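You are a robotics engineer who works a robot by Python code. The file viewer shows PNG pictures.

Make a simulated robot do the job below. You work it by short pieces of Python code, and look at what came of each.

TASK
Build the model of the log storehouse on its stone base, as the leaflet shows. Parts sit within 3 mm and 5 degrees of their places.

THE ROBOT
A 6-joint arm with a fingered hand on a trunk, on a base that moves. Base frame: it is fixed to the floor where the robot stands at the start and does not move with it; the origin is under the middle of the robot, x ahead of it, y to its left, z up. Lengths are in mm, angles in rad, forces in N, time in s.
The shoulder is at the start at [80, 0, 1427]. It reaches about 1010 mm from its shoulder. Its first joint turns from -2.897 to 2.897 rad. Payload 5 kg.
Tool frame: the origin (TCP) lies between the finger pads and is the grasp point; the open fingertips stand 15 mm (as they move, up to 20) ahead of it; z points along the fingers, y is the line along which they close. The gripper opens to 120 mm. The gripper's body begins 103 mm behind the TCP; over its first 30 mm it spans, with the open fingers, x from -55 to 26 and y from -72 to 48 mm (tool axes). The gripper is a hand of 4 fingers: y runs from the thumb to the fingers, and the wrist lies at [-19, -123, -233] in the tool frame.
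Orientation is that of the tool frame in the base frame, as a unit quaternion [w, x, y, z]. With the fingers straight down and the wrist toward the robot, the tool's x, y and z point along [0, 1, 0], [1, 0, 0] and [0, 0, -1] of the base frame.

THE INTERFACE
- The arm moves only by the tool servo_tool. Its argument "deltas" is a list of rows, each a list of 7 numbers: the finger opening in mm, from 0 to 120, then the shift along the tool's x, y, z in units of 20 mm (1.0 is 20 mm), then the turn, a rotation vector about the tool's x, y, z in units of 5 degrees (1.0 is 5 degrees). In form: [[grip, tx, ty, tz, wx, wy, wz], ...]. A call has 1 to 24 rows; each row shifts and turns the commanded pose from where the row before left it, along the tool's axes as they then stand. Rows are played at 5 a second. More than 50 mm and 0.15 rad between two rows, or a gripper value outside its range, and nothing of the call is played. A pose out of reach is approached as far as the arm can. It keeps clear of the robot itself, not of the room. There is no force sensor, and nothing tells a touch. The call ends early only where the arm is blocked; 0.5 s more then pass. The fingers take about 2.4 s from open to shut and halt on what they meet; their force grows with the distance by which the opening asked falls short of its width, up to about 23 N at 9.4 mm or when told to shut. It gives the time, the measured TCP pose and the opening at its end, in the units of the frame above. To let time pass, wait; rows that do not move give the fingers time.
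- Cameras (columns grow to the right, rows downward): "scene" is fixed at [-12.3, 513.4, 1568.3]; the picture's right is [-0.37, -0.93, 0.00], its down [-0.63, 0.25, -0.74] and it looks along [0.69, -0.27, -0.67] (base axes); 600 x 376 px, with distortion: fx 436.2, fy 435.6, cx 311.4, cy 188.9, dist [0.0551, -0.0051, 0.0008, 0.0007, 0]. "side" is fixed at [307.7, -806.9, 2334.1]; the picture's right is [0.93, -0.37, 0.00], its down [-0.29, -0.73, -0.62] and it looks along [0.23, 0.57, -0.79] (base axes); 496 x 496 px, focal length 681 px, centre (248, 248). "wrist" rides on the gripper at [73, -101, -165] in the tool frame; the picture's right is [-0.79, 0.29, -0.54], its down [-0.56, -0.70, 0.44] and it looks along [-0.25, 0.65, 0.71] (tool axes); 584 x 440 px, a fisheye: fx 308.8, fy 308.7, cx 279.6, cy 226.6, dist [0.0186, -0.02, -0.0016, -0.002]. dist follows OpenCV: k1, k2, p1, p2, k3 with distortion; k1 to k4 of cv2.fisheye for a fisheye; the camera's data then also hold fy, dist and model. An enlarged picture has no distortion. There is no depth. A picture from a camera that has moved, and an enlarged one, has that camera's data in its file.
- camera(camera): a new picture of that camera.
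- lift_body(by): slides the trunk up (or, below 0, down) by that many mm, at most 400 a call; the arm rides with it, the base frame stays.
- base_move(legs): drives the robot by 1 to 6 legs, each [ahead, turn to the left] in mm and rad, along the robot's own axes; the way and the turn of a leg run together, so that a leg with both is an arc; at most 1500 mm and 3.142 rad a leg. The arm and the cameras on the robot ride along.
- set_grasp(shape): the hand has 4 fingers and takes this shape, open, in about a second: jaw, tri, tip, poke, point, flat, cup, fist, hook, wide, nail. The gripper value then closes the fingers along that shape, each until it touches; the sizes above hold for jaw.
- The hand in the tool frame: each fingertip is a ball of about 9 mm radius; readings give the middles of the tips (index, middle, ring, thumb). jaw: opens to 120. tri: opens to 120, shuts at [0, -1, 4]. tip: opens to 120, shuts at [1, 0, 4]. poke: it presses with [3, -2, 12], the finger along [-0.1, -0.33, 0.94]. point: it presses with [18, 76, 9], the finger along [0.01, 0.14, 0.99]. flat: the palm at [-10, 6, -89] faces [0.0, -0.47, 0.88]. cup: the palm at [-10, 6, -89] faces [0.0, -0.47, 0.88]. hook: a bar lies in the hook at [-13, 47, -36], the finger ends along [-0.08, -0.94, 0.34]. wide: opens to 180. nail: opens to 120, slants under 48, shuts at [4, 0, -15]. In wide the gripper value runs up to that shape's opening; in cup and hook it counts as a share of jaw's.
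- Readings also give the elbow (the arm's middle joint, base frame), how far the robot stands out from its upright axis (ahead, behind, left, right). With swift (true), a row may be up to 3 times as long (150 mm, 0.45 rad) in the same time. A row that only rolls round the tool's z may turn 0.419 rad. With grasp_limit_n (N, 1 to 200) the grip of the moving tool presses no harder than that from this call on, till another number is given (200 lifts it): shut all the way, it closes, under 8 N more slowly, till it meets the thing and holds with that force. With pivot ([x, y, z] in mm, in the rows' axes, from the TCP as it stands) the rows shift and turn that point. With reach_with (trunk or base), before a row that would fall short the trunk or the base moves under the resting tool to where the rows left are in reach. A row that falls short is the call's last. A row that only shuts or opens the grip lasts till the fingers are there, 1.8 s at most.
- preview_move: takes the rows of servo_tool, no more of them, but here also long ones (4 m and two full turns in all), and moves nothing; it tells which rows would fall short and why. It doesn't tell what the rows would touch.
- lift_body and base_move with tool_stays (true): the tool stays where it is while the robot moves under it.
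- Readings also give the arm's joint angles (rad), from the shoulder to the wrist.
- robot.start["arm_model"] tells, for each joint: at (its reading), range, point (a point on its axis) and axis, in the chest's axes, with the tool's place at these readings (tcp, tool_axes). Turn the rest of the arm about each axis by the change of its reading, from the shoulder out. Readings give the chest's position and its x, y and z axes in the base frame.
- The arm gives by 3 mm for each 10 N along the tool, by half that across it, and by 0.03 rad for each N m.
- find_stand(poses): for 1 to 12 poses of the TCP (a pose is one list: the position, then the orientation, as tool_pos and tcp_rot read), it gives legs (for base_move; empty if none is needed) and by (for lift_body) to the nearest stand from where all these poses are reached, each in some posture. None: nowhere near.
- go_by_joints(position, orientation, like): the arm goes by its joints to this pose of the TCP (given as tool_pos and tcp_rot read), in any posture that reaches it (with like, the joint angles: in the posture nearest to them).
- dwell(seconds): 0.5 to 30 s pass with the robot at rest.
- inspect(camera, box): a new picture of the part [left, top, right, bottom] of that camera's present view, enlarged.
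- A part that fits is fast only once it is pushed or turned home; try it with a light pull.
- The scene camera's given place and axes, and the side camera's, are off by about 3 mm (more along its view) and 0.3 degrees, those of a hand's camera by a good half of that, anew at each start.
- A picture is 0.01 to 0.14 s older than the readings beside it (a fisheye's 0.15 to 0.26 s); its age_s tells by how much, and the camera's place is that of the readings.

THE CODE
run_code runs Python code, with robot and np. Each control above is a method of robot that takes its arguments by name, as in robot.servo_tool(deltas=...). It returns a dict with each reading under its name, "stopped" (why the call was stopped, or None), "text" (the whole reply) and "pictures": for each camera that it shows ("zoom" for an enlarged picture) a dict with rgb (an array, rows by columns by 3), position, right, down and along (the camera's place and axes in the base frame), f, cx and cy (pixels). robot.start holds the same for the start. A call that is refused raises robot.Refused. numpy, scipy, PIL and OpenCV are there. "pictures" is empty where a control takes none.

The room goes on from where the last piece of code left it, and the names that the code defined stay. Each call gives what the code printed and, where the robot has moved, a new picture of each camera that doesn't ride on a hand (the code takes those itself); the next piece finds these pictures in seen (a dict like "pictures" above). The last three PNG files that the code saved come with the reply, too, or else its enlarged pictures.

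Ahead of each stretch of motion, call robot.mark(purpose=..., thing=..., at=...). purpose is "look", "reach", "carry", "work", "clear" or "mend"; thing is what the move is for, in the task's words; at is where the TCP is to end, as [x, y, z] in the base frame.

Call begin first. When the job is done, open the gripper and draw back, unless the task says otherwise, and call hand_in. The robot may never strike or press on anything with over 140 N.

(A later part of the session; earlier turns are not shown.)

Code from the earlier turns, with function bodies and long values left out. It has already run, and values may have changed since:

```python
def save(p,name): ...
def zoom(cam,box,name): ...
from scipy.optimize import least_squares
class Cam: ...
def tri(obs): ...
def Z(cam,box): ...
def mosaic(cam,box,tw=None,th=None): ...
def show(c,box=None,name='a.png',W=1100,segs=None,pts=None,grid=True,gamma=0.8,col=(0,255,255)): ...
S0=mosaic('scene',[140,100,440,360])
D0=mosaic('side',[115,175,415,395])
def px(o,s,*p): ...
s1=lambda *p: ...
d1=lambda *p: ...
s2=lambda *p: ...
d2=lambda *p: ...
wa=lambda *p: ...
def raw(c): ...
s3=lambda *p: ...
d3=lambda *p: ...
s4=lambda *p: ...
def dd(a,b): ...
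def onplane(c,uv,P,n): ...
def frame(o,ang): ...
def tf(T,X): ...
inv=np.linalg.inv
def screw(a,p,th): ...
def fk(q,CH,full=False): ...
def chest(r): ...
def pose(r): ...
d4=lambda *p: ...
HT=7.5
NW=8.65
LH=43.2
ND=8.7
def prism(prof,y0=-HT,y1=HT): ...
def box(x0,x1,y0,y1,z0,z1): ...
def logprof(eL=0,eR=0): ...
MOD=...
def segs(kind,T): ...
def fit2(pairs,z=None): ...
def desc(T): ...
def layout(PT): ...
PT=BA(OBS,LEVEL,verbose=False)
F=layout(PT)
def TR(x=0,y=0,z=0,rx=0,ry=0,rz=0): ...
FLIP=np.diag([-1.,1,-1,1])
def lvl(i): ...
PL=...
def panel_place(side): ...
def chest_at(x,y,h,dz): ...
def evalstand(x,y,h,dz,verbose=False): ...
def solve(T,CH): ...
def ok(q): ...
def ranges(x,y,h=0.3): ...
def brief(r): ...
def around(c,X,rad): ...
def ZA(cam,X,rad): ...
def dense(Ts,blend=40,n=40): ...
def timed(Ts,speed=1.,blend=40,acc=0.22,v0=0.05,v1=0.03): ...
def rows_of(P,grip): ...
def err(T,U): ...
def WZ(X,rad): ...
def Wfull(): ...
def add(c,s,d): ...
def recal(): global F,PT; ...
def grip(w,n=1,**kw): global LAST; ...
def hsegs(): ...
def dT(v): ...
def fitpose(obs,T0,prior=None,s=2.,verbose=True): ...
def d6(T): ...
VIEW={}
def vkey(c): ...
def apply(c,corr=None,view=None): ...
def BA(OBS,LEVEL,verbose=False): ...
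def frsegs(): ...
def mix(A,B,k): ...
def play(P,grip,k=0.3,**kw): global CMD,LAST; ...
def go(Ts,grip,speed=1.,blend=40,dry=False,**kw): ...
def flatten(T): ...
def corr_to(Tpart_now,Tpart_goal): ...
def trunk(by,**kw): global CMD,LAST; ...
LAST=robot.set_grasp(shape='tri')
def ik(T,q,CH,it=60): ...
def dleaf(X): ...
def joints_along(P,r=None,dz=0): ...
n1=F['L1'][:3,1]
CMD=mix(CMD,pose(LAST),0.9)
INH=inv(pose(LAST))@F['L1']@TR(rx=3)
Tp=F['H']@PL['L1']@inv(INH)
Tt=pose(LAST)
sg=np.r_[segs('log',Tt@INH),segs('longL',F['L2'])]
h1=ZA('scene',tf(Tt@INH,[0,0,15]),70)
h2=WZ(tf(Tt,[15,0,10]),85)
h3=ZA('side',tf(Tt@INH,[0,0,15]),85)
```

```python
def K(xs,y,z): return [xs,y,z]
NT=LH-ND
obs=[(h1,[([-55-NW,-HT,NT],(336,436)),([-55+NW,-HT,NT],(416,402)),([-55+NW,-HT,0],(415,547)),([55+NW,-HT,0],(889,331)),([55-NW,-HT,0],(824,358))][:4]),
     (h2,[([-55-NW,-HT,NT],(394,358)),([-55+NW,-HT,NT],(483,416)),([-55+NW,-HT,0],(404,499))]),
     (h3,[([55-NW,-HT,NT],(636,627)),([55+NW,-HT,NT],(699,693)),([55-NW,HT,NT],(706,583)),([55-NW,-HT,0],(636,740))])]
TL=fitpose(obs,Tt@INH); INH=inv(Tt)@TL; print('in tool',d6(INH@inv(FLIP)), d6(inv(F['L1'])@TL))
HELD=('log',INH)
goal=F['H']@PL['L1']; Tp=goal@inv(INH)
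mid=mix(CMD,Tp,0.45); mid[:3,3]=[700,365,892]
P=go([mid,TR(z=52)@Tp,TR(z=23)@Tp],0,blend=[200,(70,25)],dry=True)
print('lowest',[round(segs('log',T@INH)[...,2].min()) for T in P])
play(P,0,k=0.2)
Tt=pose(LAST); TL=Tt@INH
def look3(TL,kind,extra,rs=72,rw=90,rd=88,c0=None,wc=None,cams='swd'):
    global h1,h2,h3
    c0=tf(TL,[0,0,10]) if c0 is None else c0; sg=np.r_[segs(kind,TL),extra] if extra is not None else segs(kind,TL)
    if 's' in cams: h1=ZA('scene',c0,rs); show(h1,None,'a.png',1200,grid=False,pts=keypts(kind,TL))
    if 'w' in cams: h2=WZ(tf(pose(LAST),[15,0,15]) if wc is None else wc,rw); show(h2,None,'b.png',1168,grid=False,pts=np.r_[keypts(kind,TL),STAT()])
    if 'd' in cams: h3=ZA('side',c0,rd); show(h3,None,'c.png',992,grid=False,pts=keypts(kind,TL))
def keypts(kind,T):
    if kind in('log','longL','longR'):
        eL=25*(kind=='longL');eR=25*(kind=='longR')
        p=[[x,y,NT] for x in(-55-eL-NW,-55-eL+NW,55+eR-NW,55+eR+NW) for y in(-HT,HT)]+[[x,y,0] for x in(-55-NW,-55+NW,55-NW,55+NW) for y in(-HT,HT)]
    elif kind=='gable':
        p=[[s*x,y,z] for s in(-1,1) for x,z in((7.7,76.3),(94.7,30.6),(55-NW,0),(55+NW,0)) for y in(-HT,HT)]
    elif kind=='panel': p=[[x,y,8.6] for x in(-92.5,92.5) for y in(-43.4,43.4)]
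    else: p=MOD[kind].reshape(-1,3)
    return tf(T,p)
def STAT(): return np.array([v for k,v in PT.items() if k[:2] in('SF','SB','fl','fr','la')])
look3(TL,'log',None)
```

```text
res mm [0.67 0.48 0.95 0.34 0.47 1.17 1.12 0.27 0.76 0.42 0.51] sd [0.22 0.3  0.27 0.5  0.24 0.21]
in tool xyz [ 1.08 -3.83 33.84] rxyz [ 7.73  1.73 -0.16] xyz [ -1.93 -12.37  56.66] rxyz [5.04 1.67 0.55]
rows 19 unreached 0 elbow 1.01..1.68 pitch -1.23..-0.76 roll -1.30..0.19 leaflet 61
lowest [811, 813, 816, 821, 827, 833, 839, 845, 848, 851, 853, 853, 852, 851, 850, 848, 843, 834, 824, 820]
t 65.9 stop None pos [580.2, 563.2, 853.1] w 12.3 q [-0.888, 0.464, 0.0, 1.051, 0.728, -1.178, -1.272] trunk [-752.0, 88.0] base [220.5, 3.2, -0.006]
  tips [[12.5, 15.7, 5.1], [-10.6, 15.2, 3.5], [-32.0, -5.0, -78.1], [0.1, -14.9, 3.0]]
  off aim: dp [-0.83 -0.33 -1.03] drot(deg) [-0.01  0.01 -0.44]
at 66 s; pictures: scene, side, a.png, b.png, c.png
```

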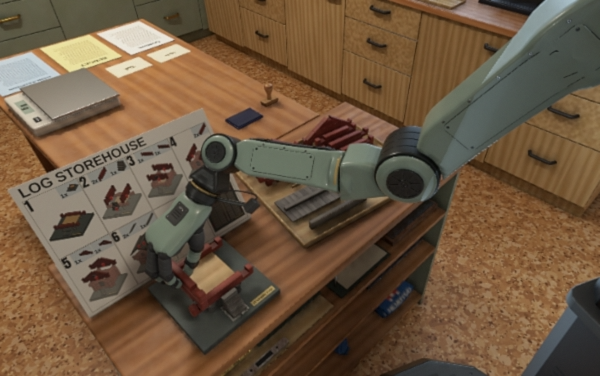

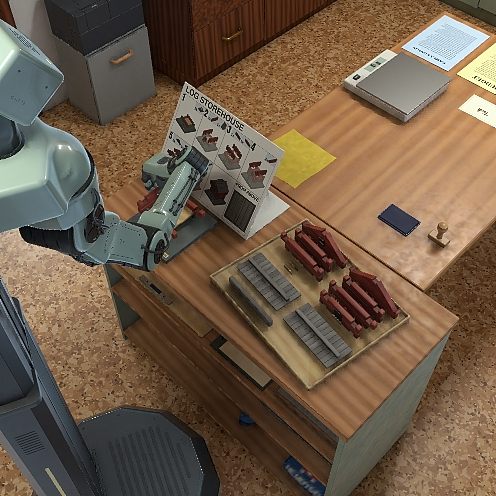

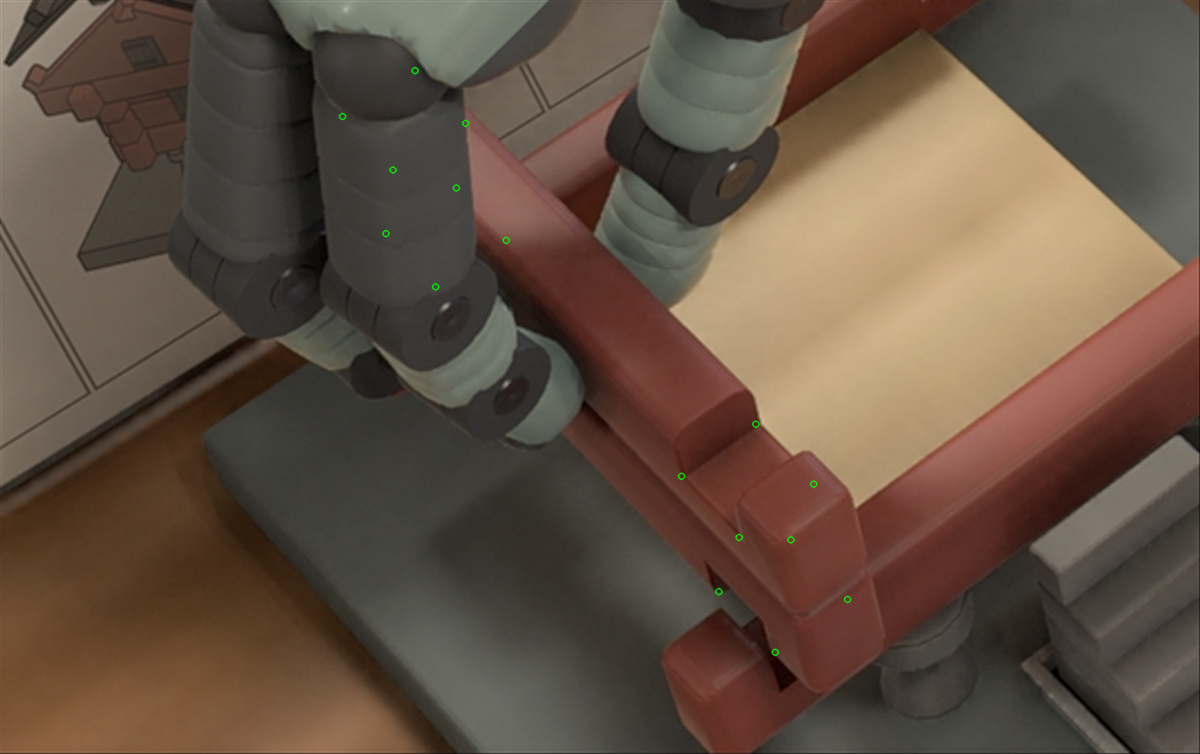

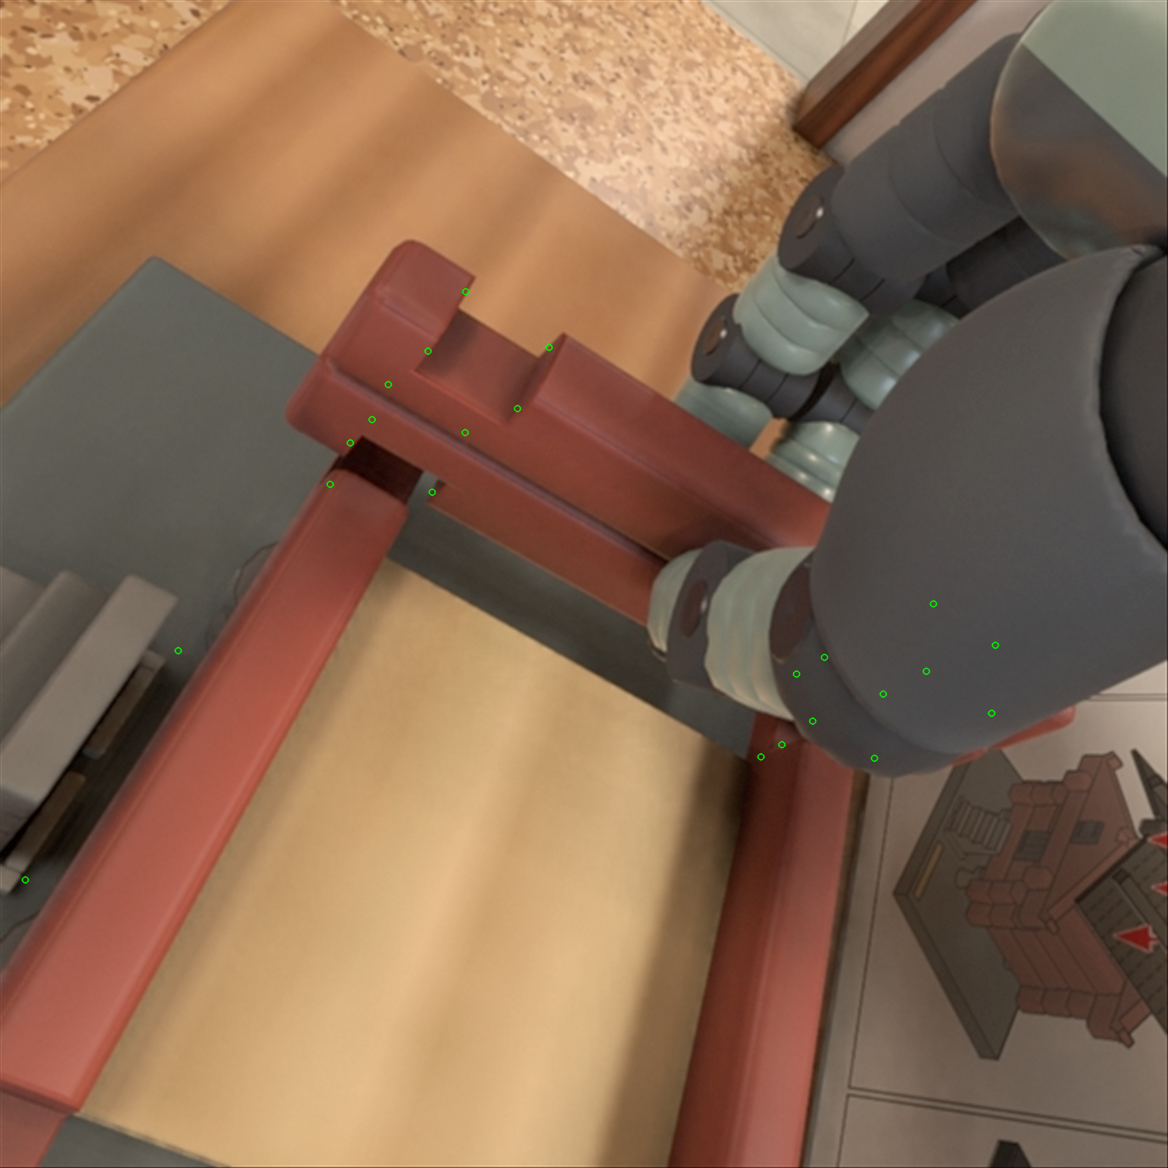

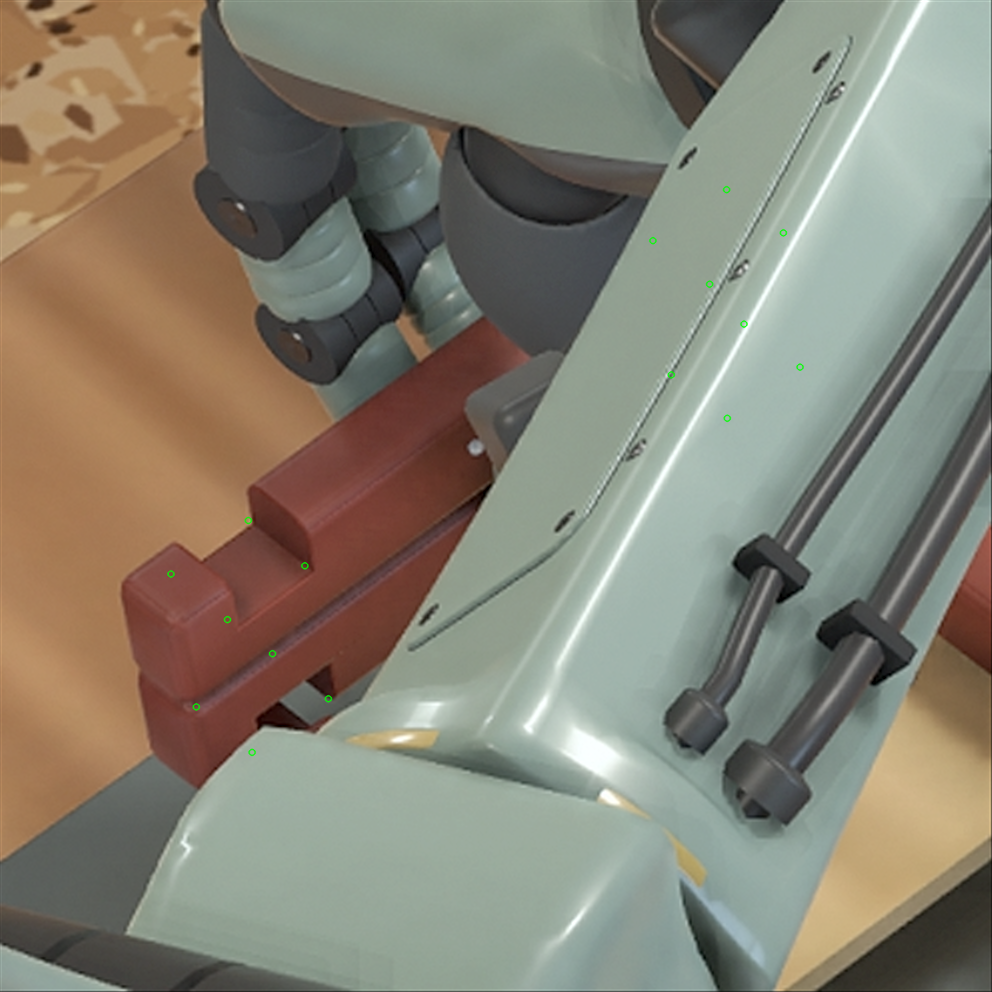

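```python
def fit3(obs,T0,stat=None,prior=(5,5,5,4,4,4),s=2.,verbose=True):
    """obs: [(cam,[(model point or model line (p,q), pixel)])]; stat: same in world coordinates for the wrist picture"""
    wc=[c for c,_ in obs+(stat or []) if c.name=='wrist']; key=vkey(wc[0]) if wc else None
    def one(c,T,L):
        r=[]
        for p,u in L:
            p=np.array(p,float); u=np.array(u,float)/s; X=tf(T,p)
            if p.ndim==1: r+=list((c.proj(X)[0]-u)*((X-c.C)@c.R[2])/c.f)
            else:
                n=np.cross(X[0]-c.C,X[1]-c.C); n/=np.linalg.norm(n); r+=[c.ray(u)[0]@n*np.linalg.norm(X.mean(0)-c.C),0]
        return r
    def res(v):
        view={key:v[6:]} if wc else {}
        for c in wc: apply(c,view=view)
        T=T0@dT(v); r=[]
        for c,L in obs: r+=one(c,T,L)
        for c,L in stat or []: r+=one(c,np.eye(4),L)
        return np.r_[np.array(r)/0.3,v[:6]/np.array(prior),v[6:]/np.array([1.5,1.5,1.5,.3,.3,.3])]
    so=least_squares(res,np.zeros(12),loss='soft_l1',f_scale=2)
    r=res(so.x)[:-12]
    if wc: VIEW[key]=so.x[6:].copy()
    if verbose: print('res',np.linalg.norm(r.reshape(-1,2),axis=1).round(1)*0.3,'\n sd',np.sqrt(np.diag(np.linalg.inv(so.jac.T@so.jac)))[:6],'view',so.x[6:])
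    return T0@dT(so.x)
def hp(*p): return tf(F['H'],p)
def ln(y,z,x0=-40,x1=40): return [[x0,y,z],[x1,y,z]]
A0,A1,B0,B1=-55-NW,-55+NW,55-NW,55+NW
flz=(tf(inv(F['H']),PT['flBL'])[2]+tf(inv(F['H']),PT['flBR'])[2])/2; print(tf(inv(F['H']),[PT['flBL'],PT['flBR']]))
obs=[(h2,[([A0,-HT,NT],(416,370)),([A1,-HT,NT],(510,423)),([A0,HT,NT],(459,309)),([A1,HT,NT],(545,360)),([A1,-HT,0],(428,502)),([A0,-HT,ND],(360,436)),([A1,-HT,ND],(445,482)),(ln(-HT+.7,21.6),(360,378)),(ln(-HT+.7,21.6),(660,554))]),
     (h1,[([A1,HT,NT],(690,473)),([A1,-HT,NT],(761,426)),([A1,HT,0],(714,590)),([A1,HT,ND],(706,562)),(ln(HT-.7,21.6),(587,403)),(ln(HT-.7,21.6),(780,604))]),
     (h3,[([A1,-HT,NT],(313,570)),([A0,-HT,NT],(238,624)),([A1,HT,NT],(253,524)),([A1,-HT,0],(335,700)),([A1,-HT,ND],(329,663)),([A0,-HT,ND],(255,715)),(ln(-HT+.7,21.6),(230,682)),(ln(-HT+.7,21.6),(475,505))])]
stat=[(h2,[(PT['frBL'],(165,661)),(PT['frBR'],(10,890)),(PT['flBL'],(748,764)),([hp(-44.9,-45,flz),hp(-44.9,45,flz)],(392,561)),([hp(44.9,-45,flz),hp(44.9,45,flz)],(150,1135)),(hp(B0,-55+HT,0),(70,1111))])]
TL=fit3(obs,TL,stat); print('vs goal',d6(inv(goal)@TL)); print('in tool',d6(inv(Tt)@TL@inv(FLIP)))
print(tf(inv(goal)@TL,[[-55,0,0],[55,0,0]]))
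show(h2,None,'b.png',1168,grid=False,segs=np.r_[segs('log',TL),hsegs()])
show(h1,None,'a.png',1200,grid=False,segs=np.r_[segs('log',TL),hsegs()])
```

```text
[[-45.25  46.94  -6.27]
 [ 44.89  46.78  -6.26]]
res [0.63 0.09 0.63 0.69 0.12 0.45 0.54 0.54 0.96 1.05 0.87 0.24 0.   0.27 0.51 0.06 0.39 0.33 0.48 0.51 1.14 0.15 0.63 0.57 0.03 0.6  0.06 0.15 0.24] 
 sd [0.18 0.32 0.34 0.38 0.31 0.33] view [ 0.11  0.65  1.7   1.12 -0.12 -0.1 ]
vs goal xyz [ 0.45  1.25 21.57] rxyz [ 2.11 -0.85  0.54]
in tool xyz [-0.24 -2.66 34.44] rxyz [ 5.59  1.01 -1.25]
[[-54.54   0.73  20.75]
 [ 55.44   1.77  22.39]]
at 66 s; pictures: b.png, a.png
```

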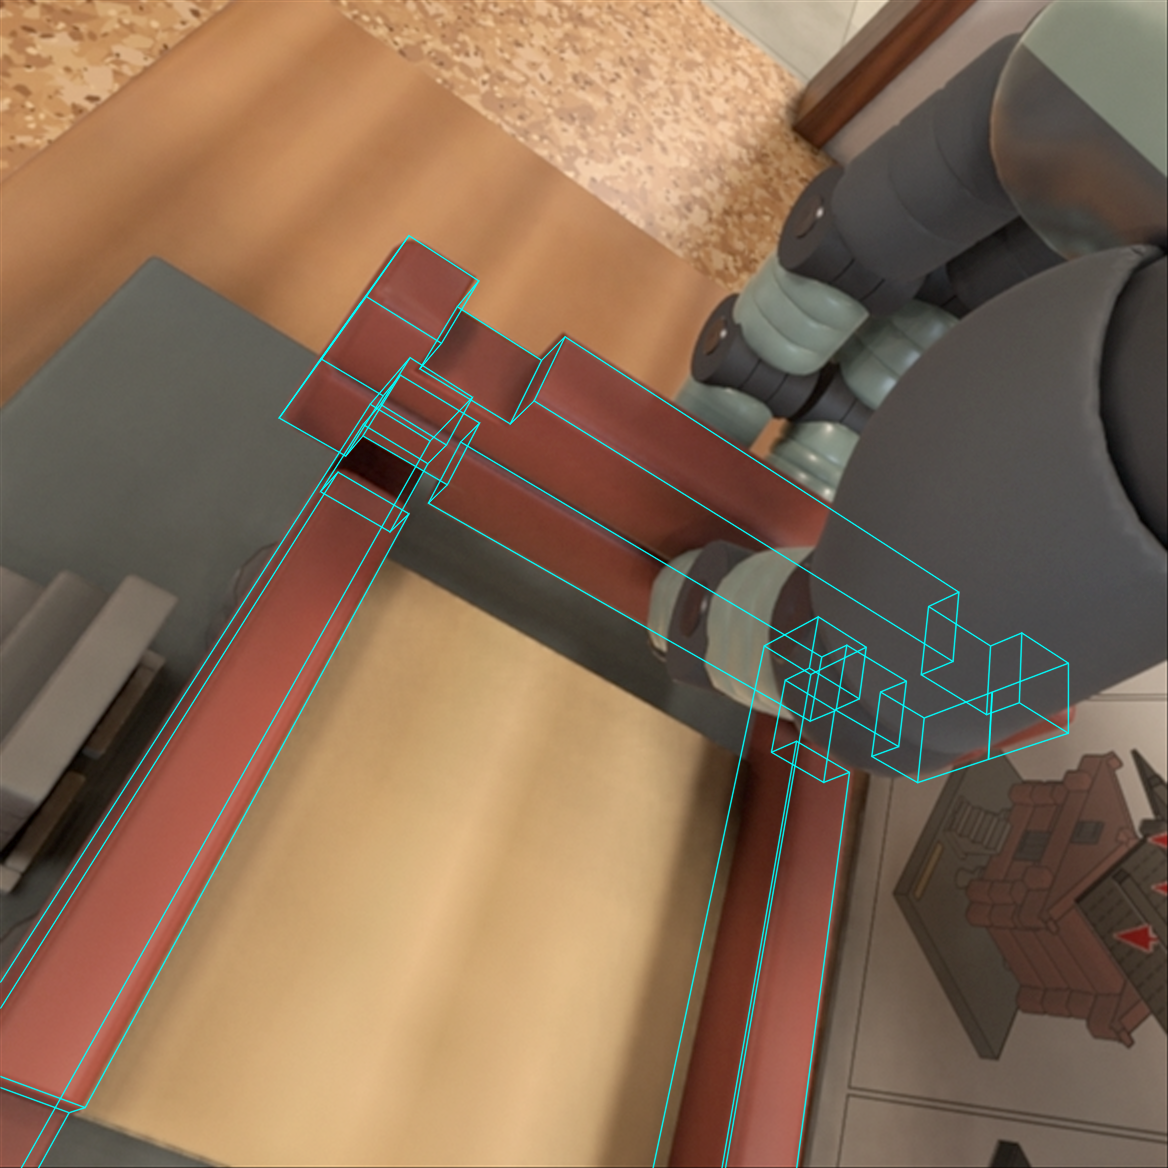

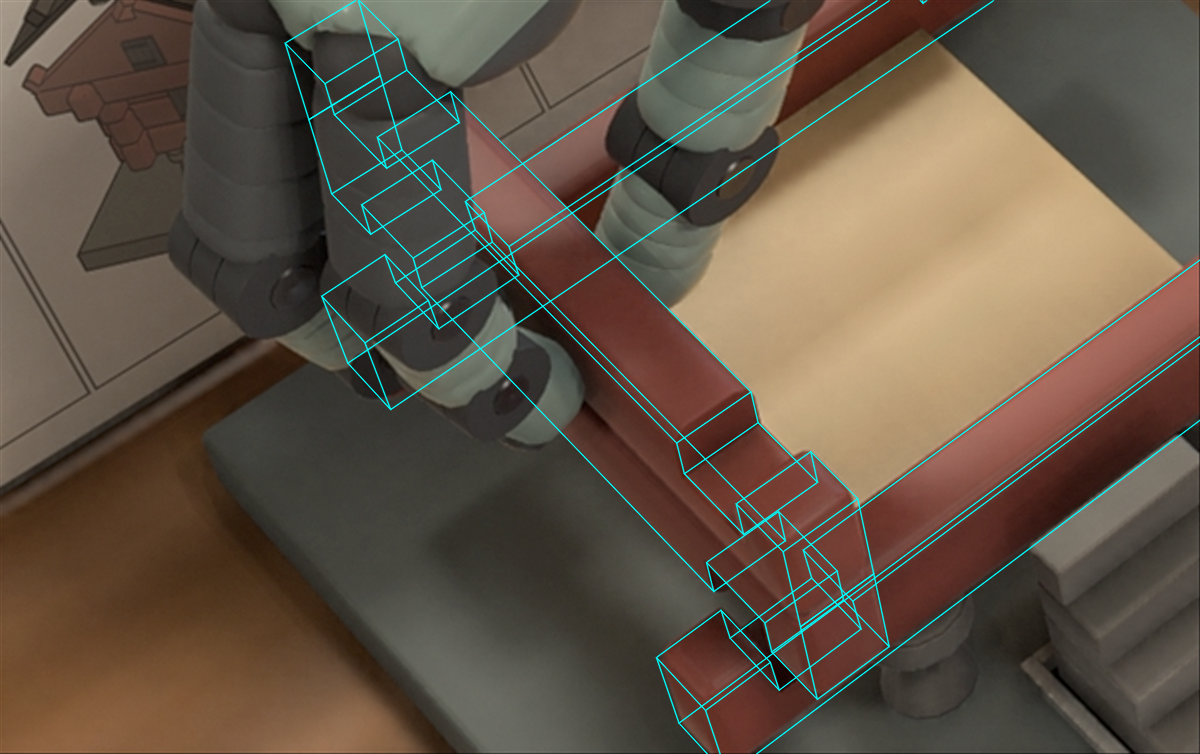

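```python
for c in (S0,D0): apply(c)
zf=F['L1'][2,3]+NT
for c,uv in ((S0,s3(771,845)),(S0,s3(1364,569)),(D0,d3(220,526)),(D0,d3(672,986)),(S0,s3(726,941)),(S0,s3(824,893)),(D0,d3(146,568)),(D0,d3(594,1030))): print(tf(inv(F['L1']),c.onz(uv,zf)))
zf=F['H'][2,3]
for c,uv in ((S0,s1(573,687)),(S0,s1(999,367)),(S0,s1(276,378)),(S0,s1(695,101)),(D0,d1(342,321)),(D0,d1(646,566)),(D0,d1(680,81)),(D0,d1(986,314))): print('sill',tf(inv(F['H']),c.onz(uv,zf)))
hb=WZ(tf(pose(LAST),[15,0,15]),90); print(hb.cx,h2.cx,hb.C0,h2.C0)
d=np.abs(hb.rgb.astype(float)-h2.rgb).mean(); print('diff',d)
show(S0,[740,420,900,600],'a.png',1100,segs=segs('log',F['L1']),grid=False)
show(D0,[1100,560,1230,700],'b.png',1000,segs=segs('log',F['L1']),grid=False)
```

```text
[[-46.7    6.47  34.5 ]]
[[63.79  6.84 34.5 ]]
[[-63.8    7.49  34.5 ]]
[[46.89  7.27 34.5 ]]
[[-63.9   -7.82  34.5 ]]
[[-46.29  -7.4   34.5 ]]
[[-64.16  -6.87  34.5 ]]
[[46.19 -7.41 34.5 ]]
sill [[-46.96 -48.71   0.  ]]
sill [[ 64.16 -47.41   0.  ]]
sill [[-46.76  61.58   0.  ]]
sill [[63.2  61.28  0.  ]]
sill [[-64.04 -47.37  -0.  ]]
sill [[ 46.4  -47.95   0.  ]]
sill [[-63.91  62.5    0.  ]]
sill [[46.64 62.25  0.  ]]
387.4 381.5 [ 558.   420.3 1000.6] [ 558.   420.3 1000.6]
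diff 9.300547906111216
at 66 s; pictures: a.png, b.png
```

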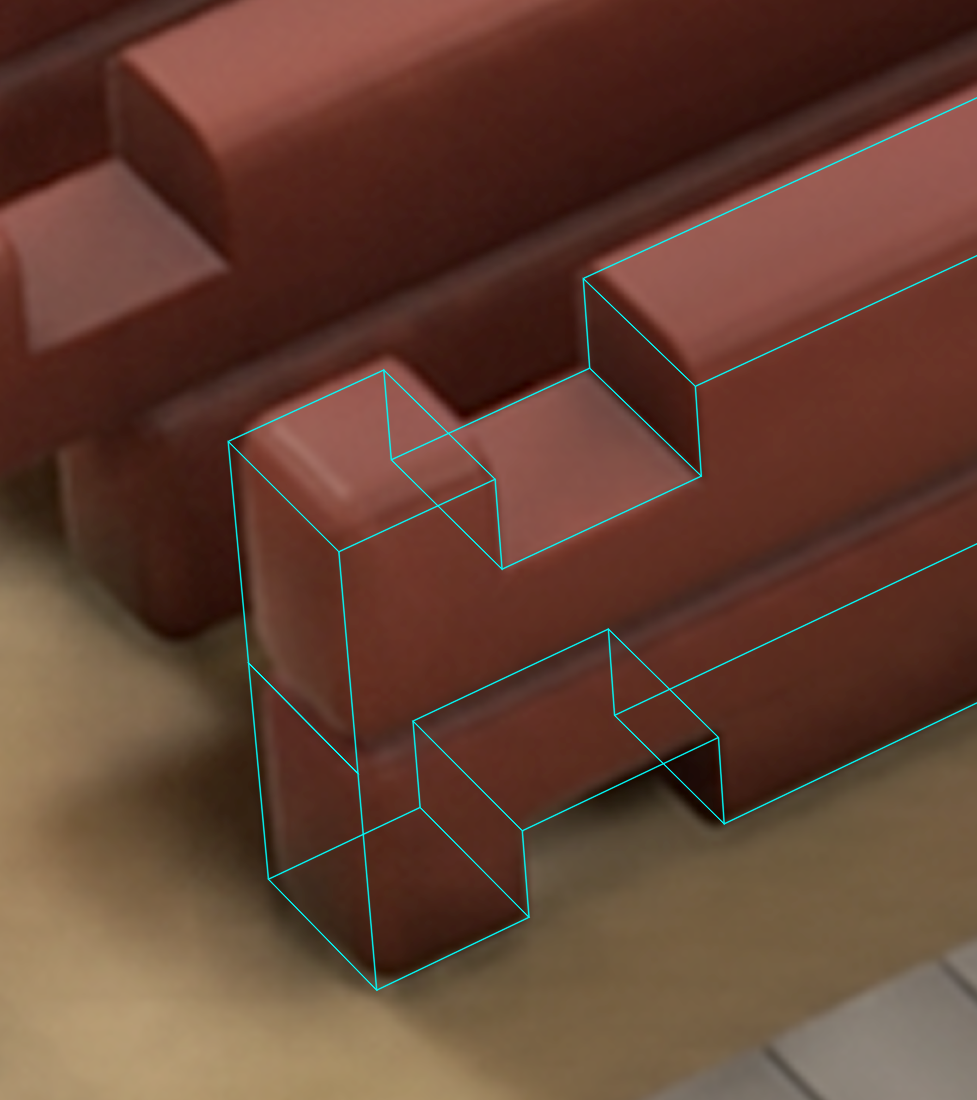

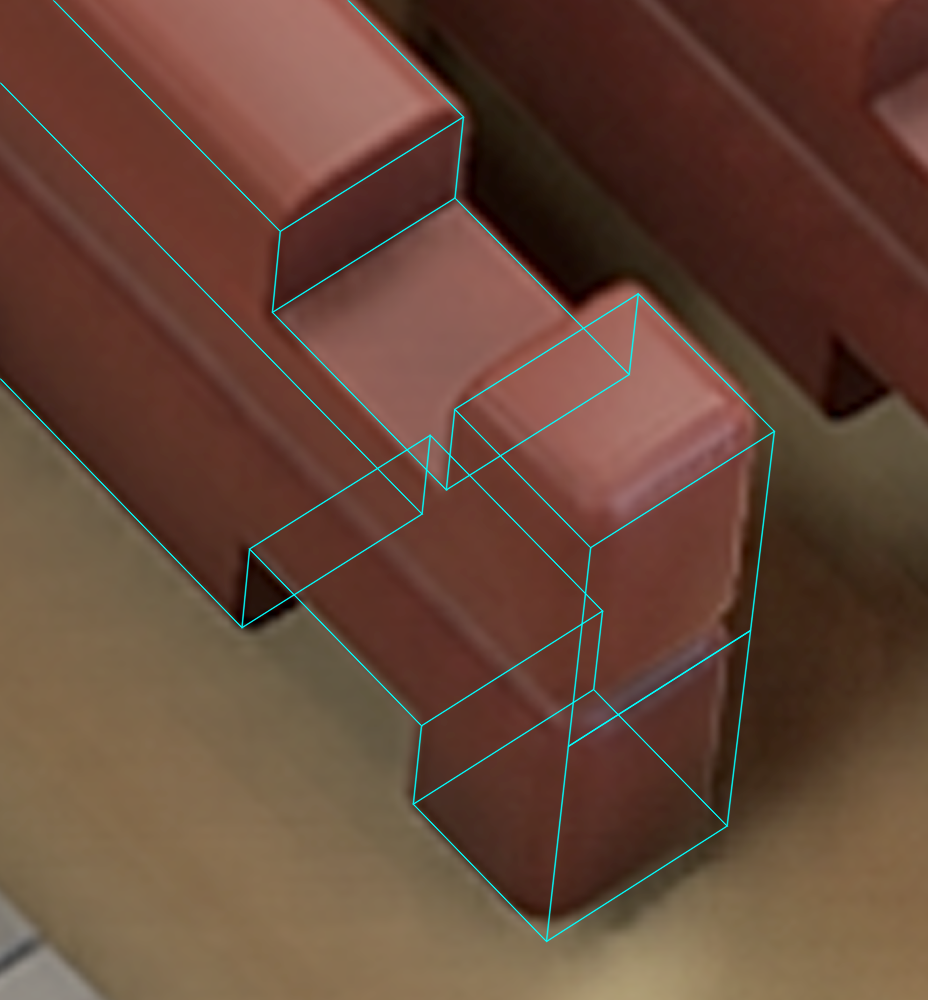

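```python
exp=TR(z=13.5)@goal
Ta=corr_to(TL,exp)
go([TR(z=4)@Ta,Ta],0,speed=0.12,blend=4,k=0.2)
Tt=pose(LAST); TL=exp
look3(TL,'log',None,rs=55,c0=tf(TL,[-20,0,10]))
```

```text
rows 4 unreached 0 elbow 0.97..1.01 pitch -1.18..-1.17 roll -1.29..-1.27 leaflet 58
t 66.9 stop None pos [582.6, 563.1, 846.4] w 12.3 q [-0.899, 0.487, 0.0, 1.007, 0.696, -1.169, -1.251] trunk [-752.0, 88.0] base [220.5, 3.2, -0.006]
  tips [[12.5, 15.7, 5.1], [-10.6, 15.2, 3.5], [-32.0, -5.0, -78.1], [0.1, -14.9, 3.0]]
  off aim: dp [ 1.71 -0.44  0.49] drot(deg) [ 0.05  0.01 -0.27]
at 67 s; pictures: scene, side, a.png, b.png, c.png
```

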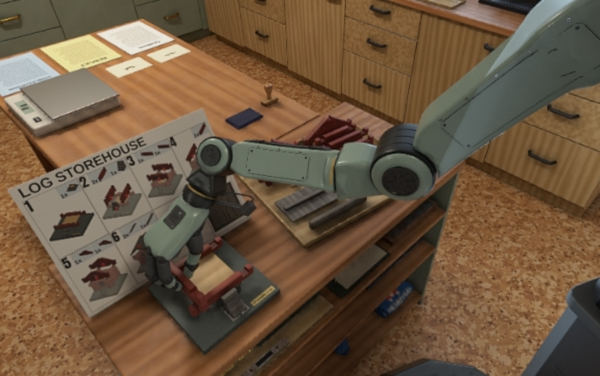

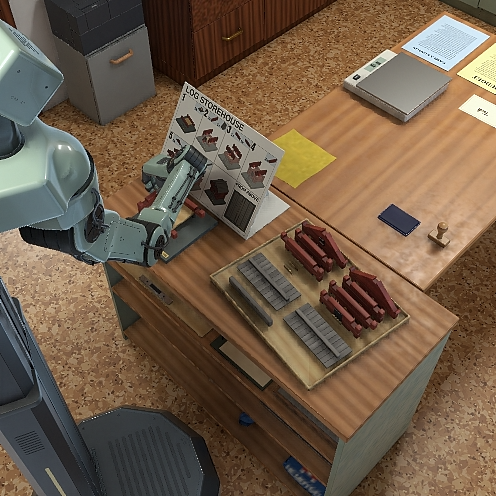

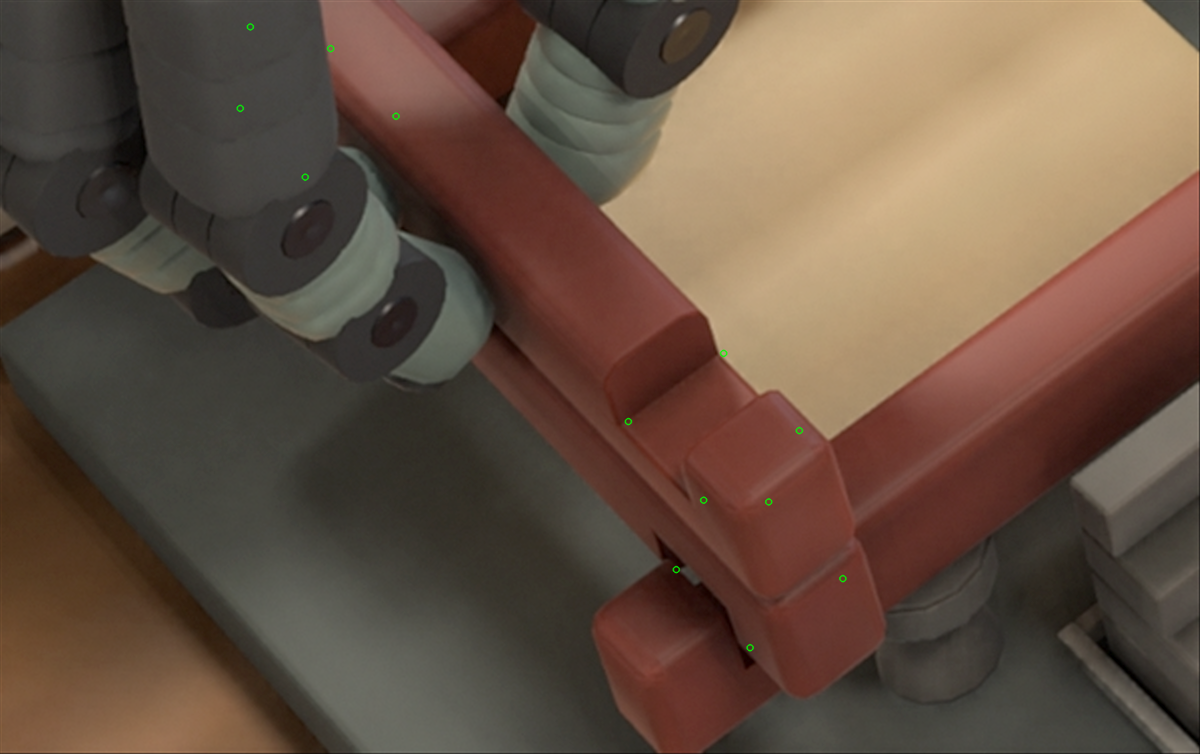

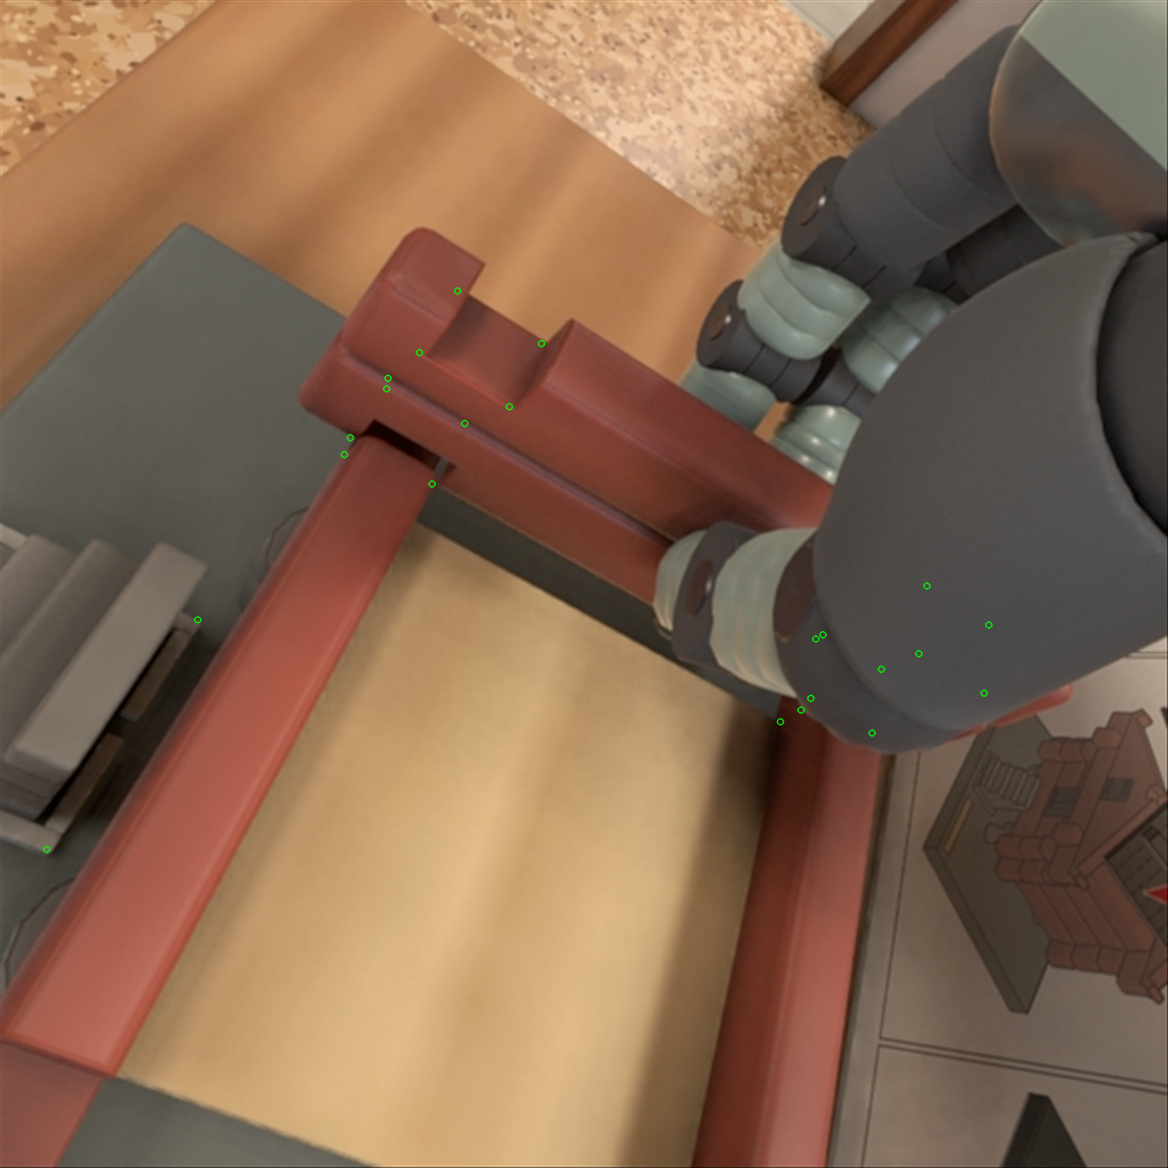

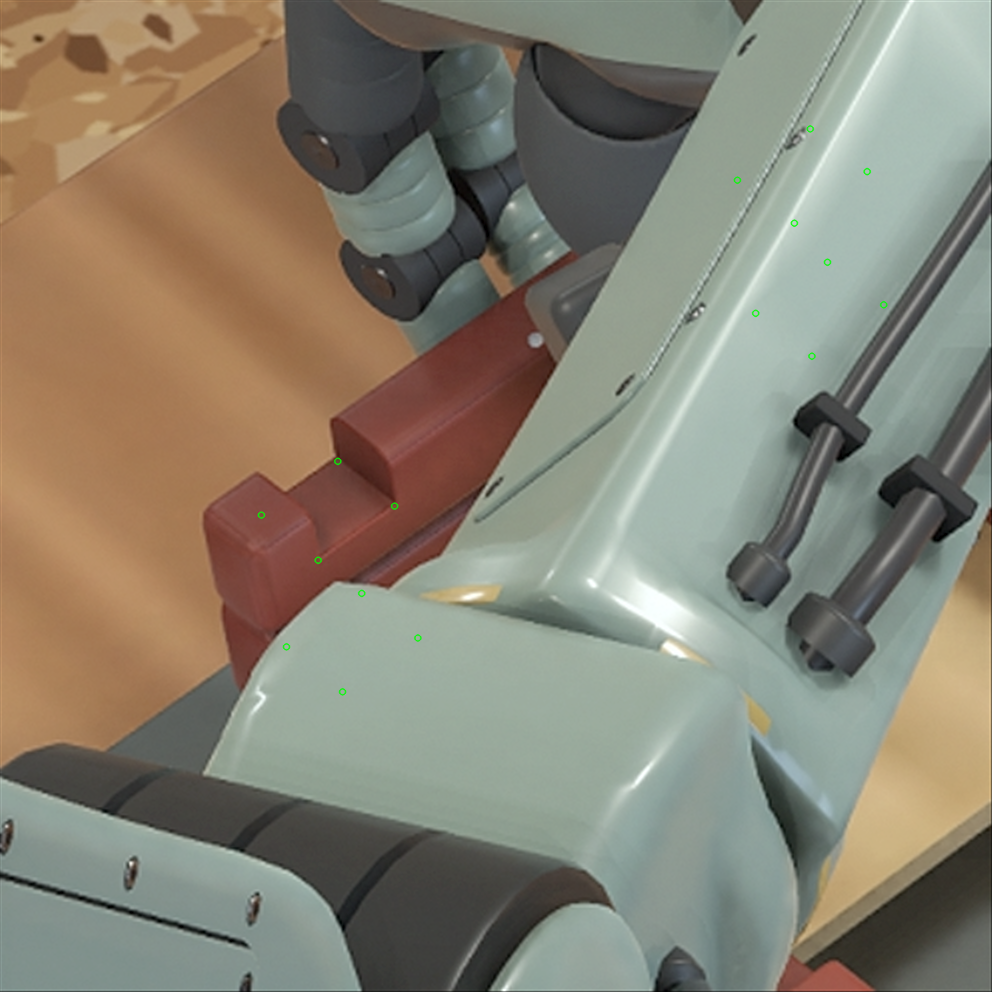

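```python
hj=WZ(hp(-55,-55,10),28); show(hj,None,'a.png',1168,grid=False,gamma=0.6,pts=np.r_[keypts('log',exp),tf(F['H'],[[x,y,z] for x in(A0,A1) for y in(-62.5,-47.5) for z in (0,)])])
hk=ZA('scene',hp(-55,-55,10),20); show(hk,None,'b.png',1200,grid=False,gamma=0.6,pts=keypts('log',exp))
r=robot.camera(camera='wrist')['pictures']['wrist']; print(r['age_s'],r['position'])
```

```text
0.189 [557.7 428.4 998.3]
at 67 s; pictures: a.png, b.png
```

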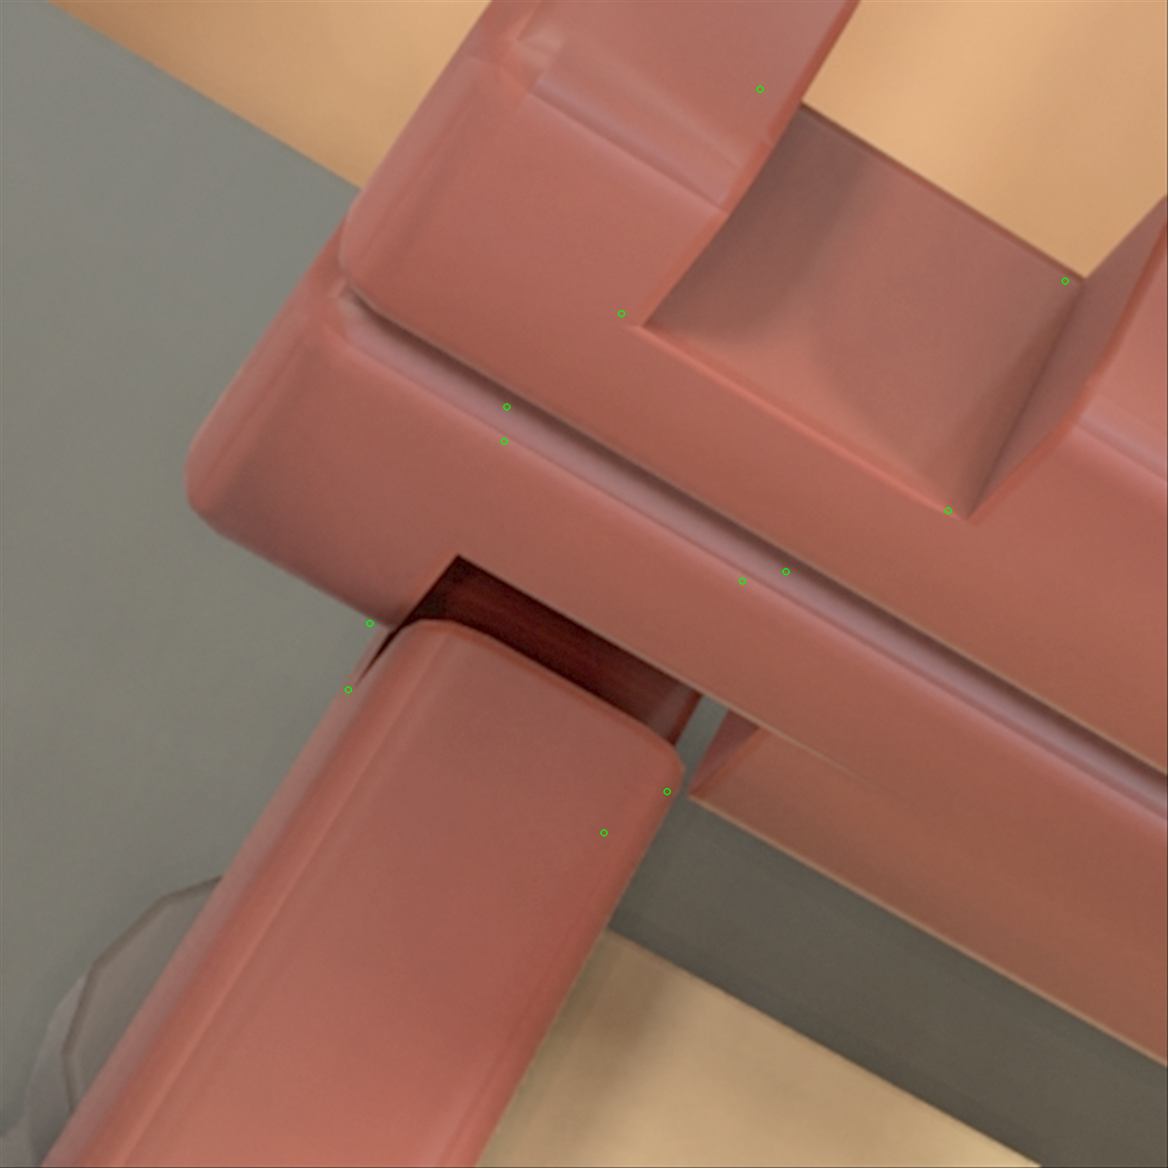

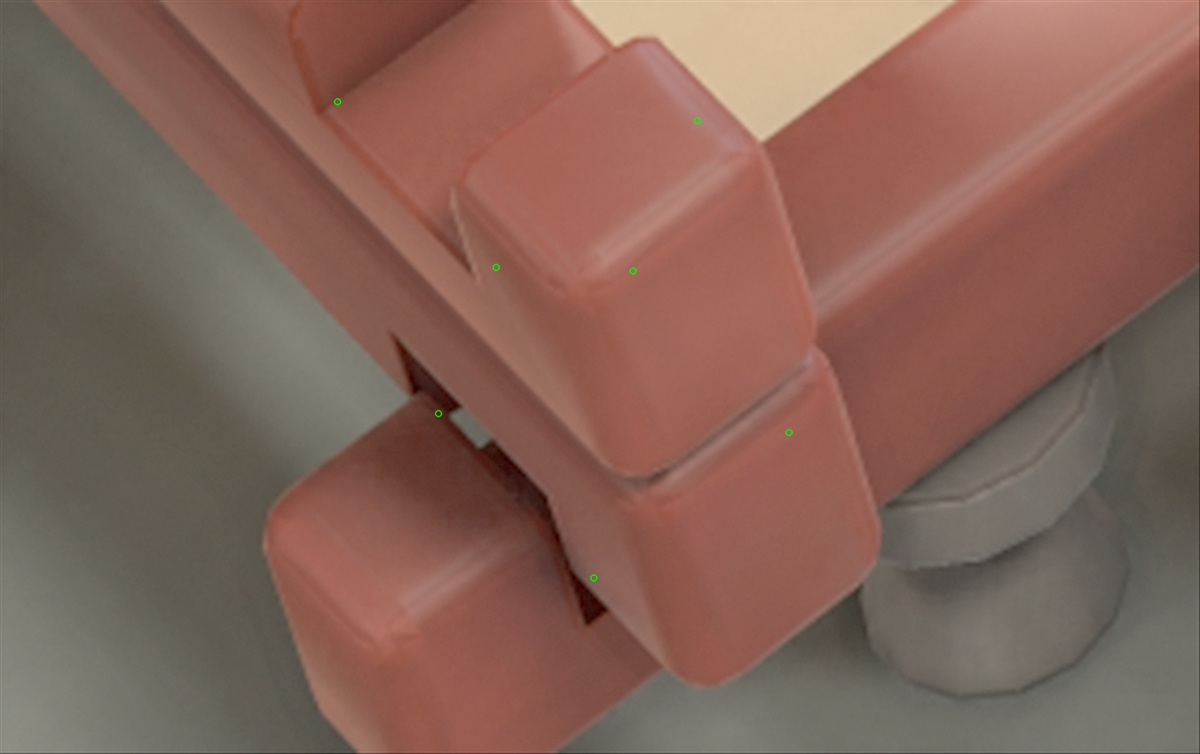

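```python
TLn=exp@TR(0.9,0.5,0)
Ta=corr_to(TLn,TR(z=12.5)@goal); Tb=corr_to(TLn,TR(z=-0.3)@goal)
go([Ta,Tb],0,speed=0.07,blend=1,k=0.0)
Tt=pose(LAST)
look3(goal,'log',None,rs=55,c0=tf(goal,[-20,0,10]),cams='sw')
```

```text
rows 5 unreached 0 elbow 0.92..0.97 pitch -1.17..-1.13 roll -1.30..-1.27 leaflet 52
t 68.2 stop None pos [582.1, 561.8, 830.6] w 10.3 q [-0.897, 0.49, 0.0, 0.958, 0.71, -1.136, -1.285] trunk [-752.0, 88.0] base [220.5, 3.2, -0.006]
  tips [[12.5, 15.7, 5.1], [-10.6, 15.2, 3.5], [-32.0, -5.0, -78.1], [-0.6, -15.3, 4.2]]
  off aim: dp [ 1.49 -0.83 -1.61] drot(deg) [ 0.15  0.03 -0.21]
at 68 s; pictures: scene, side, a.png, b.png
```

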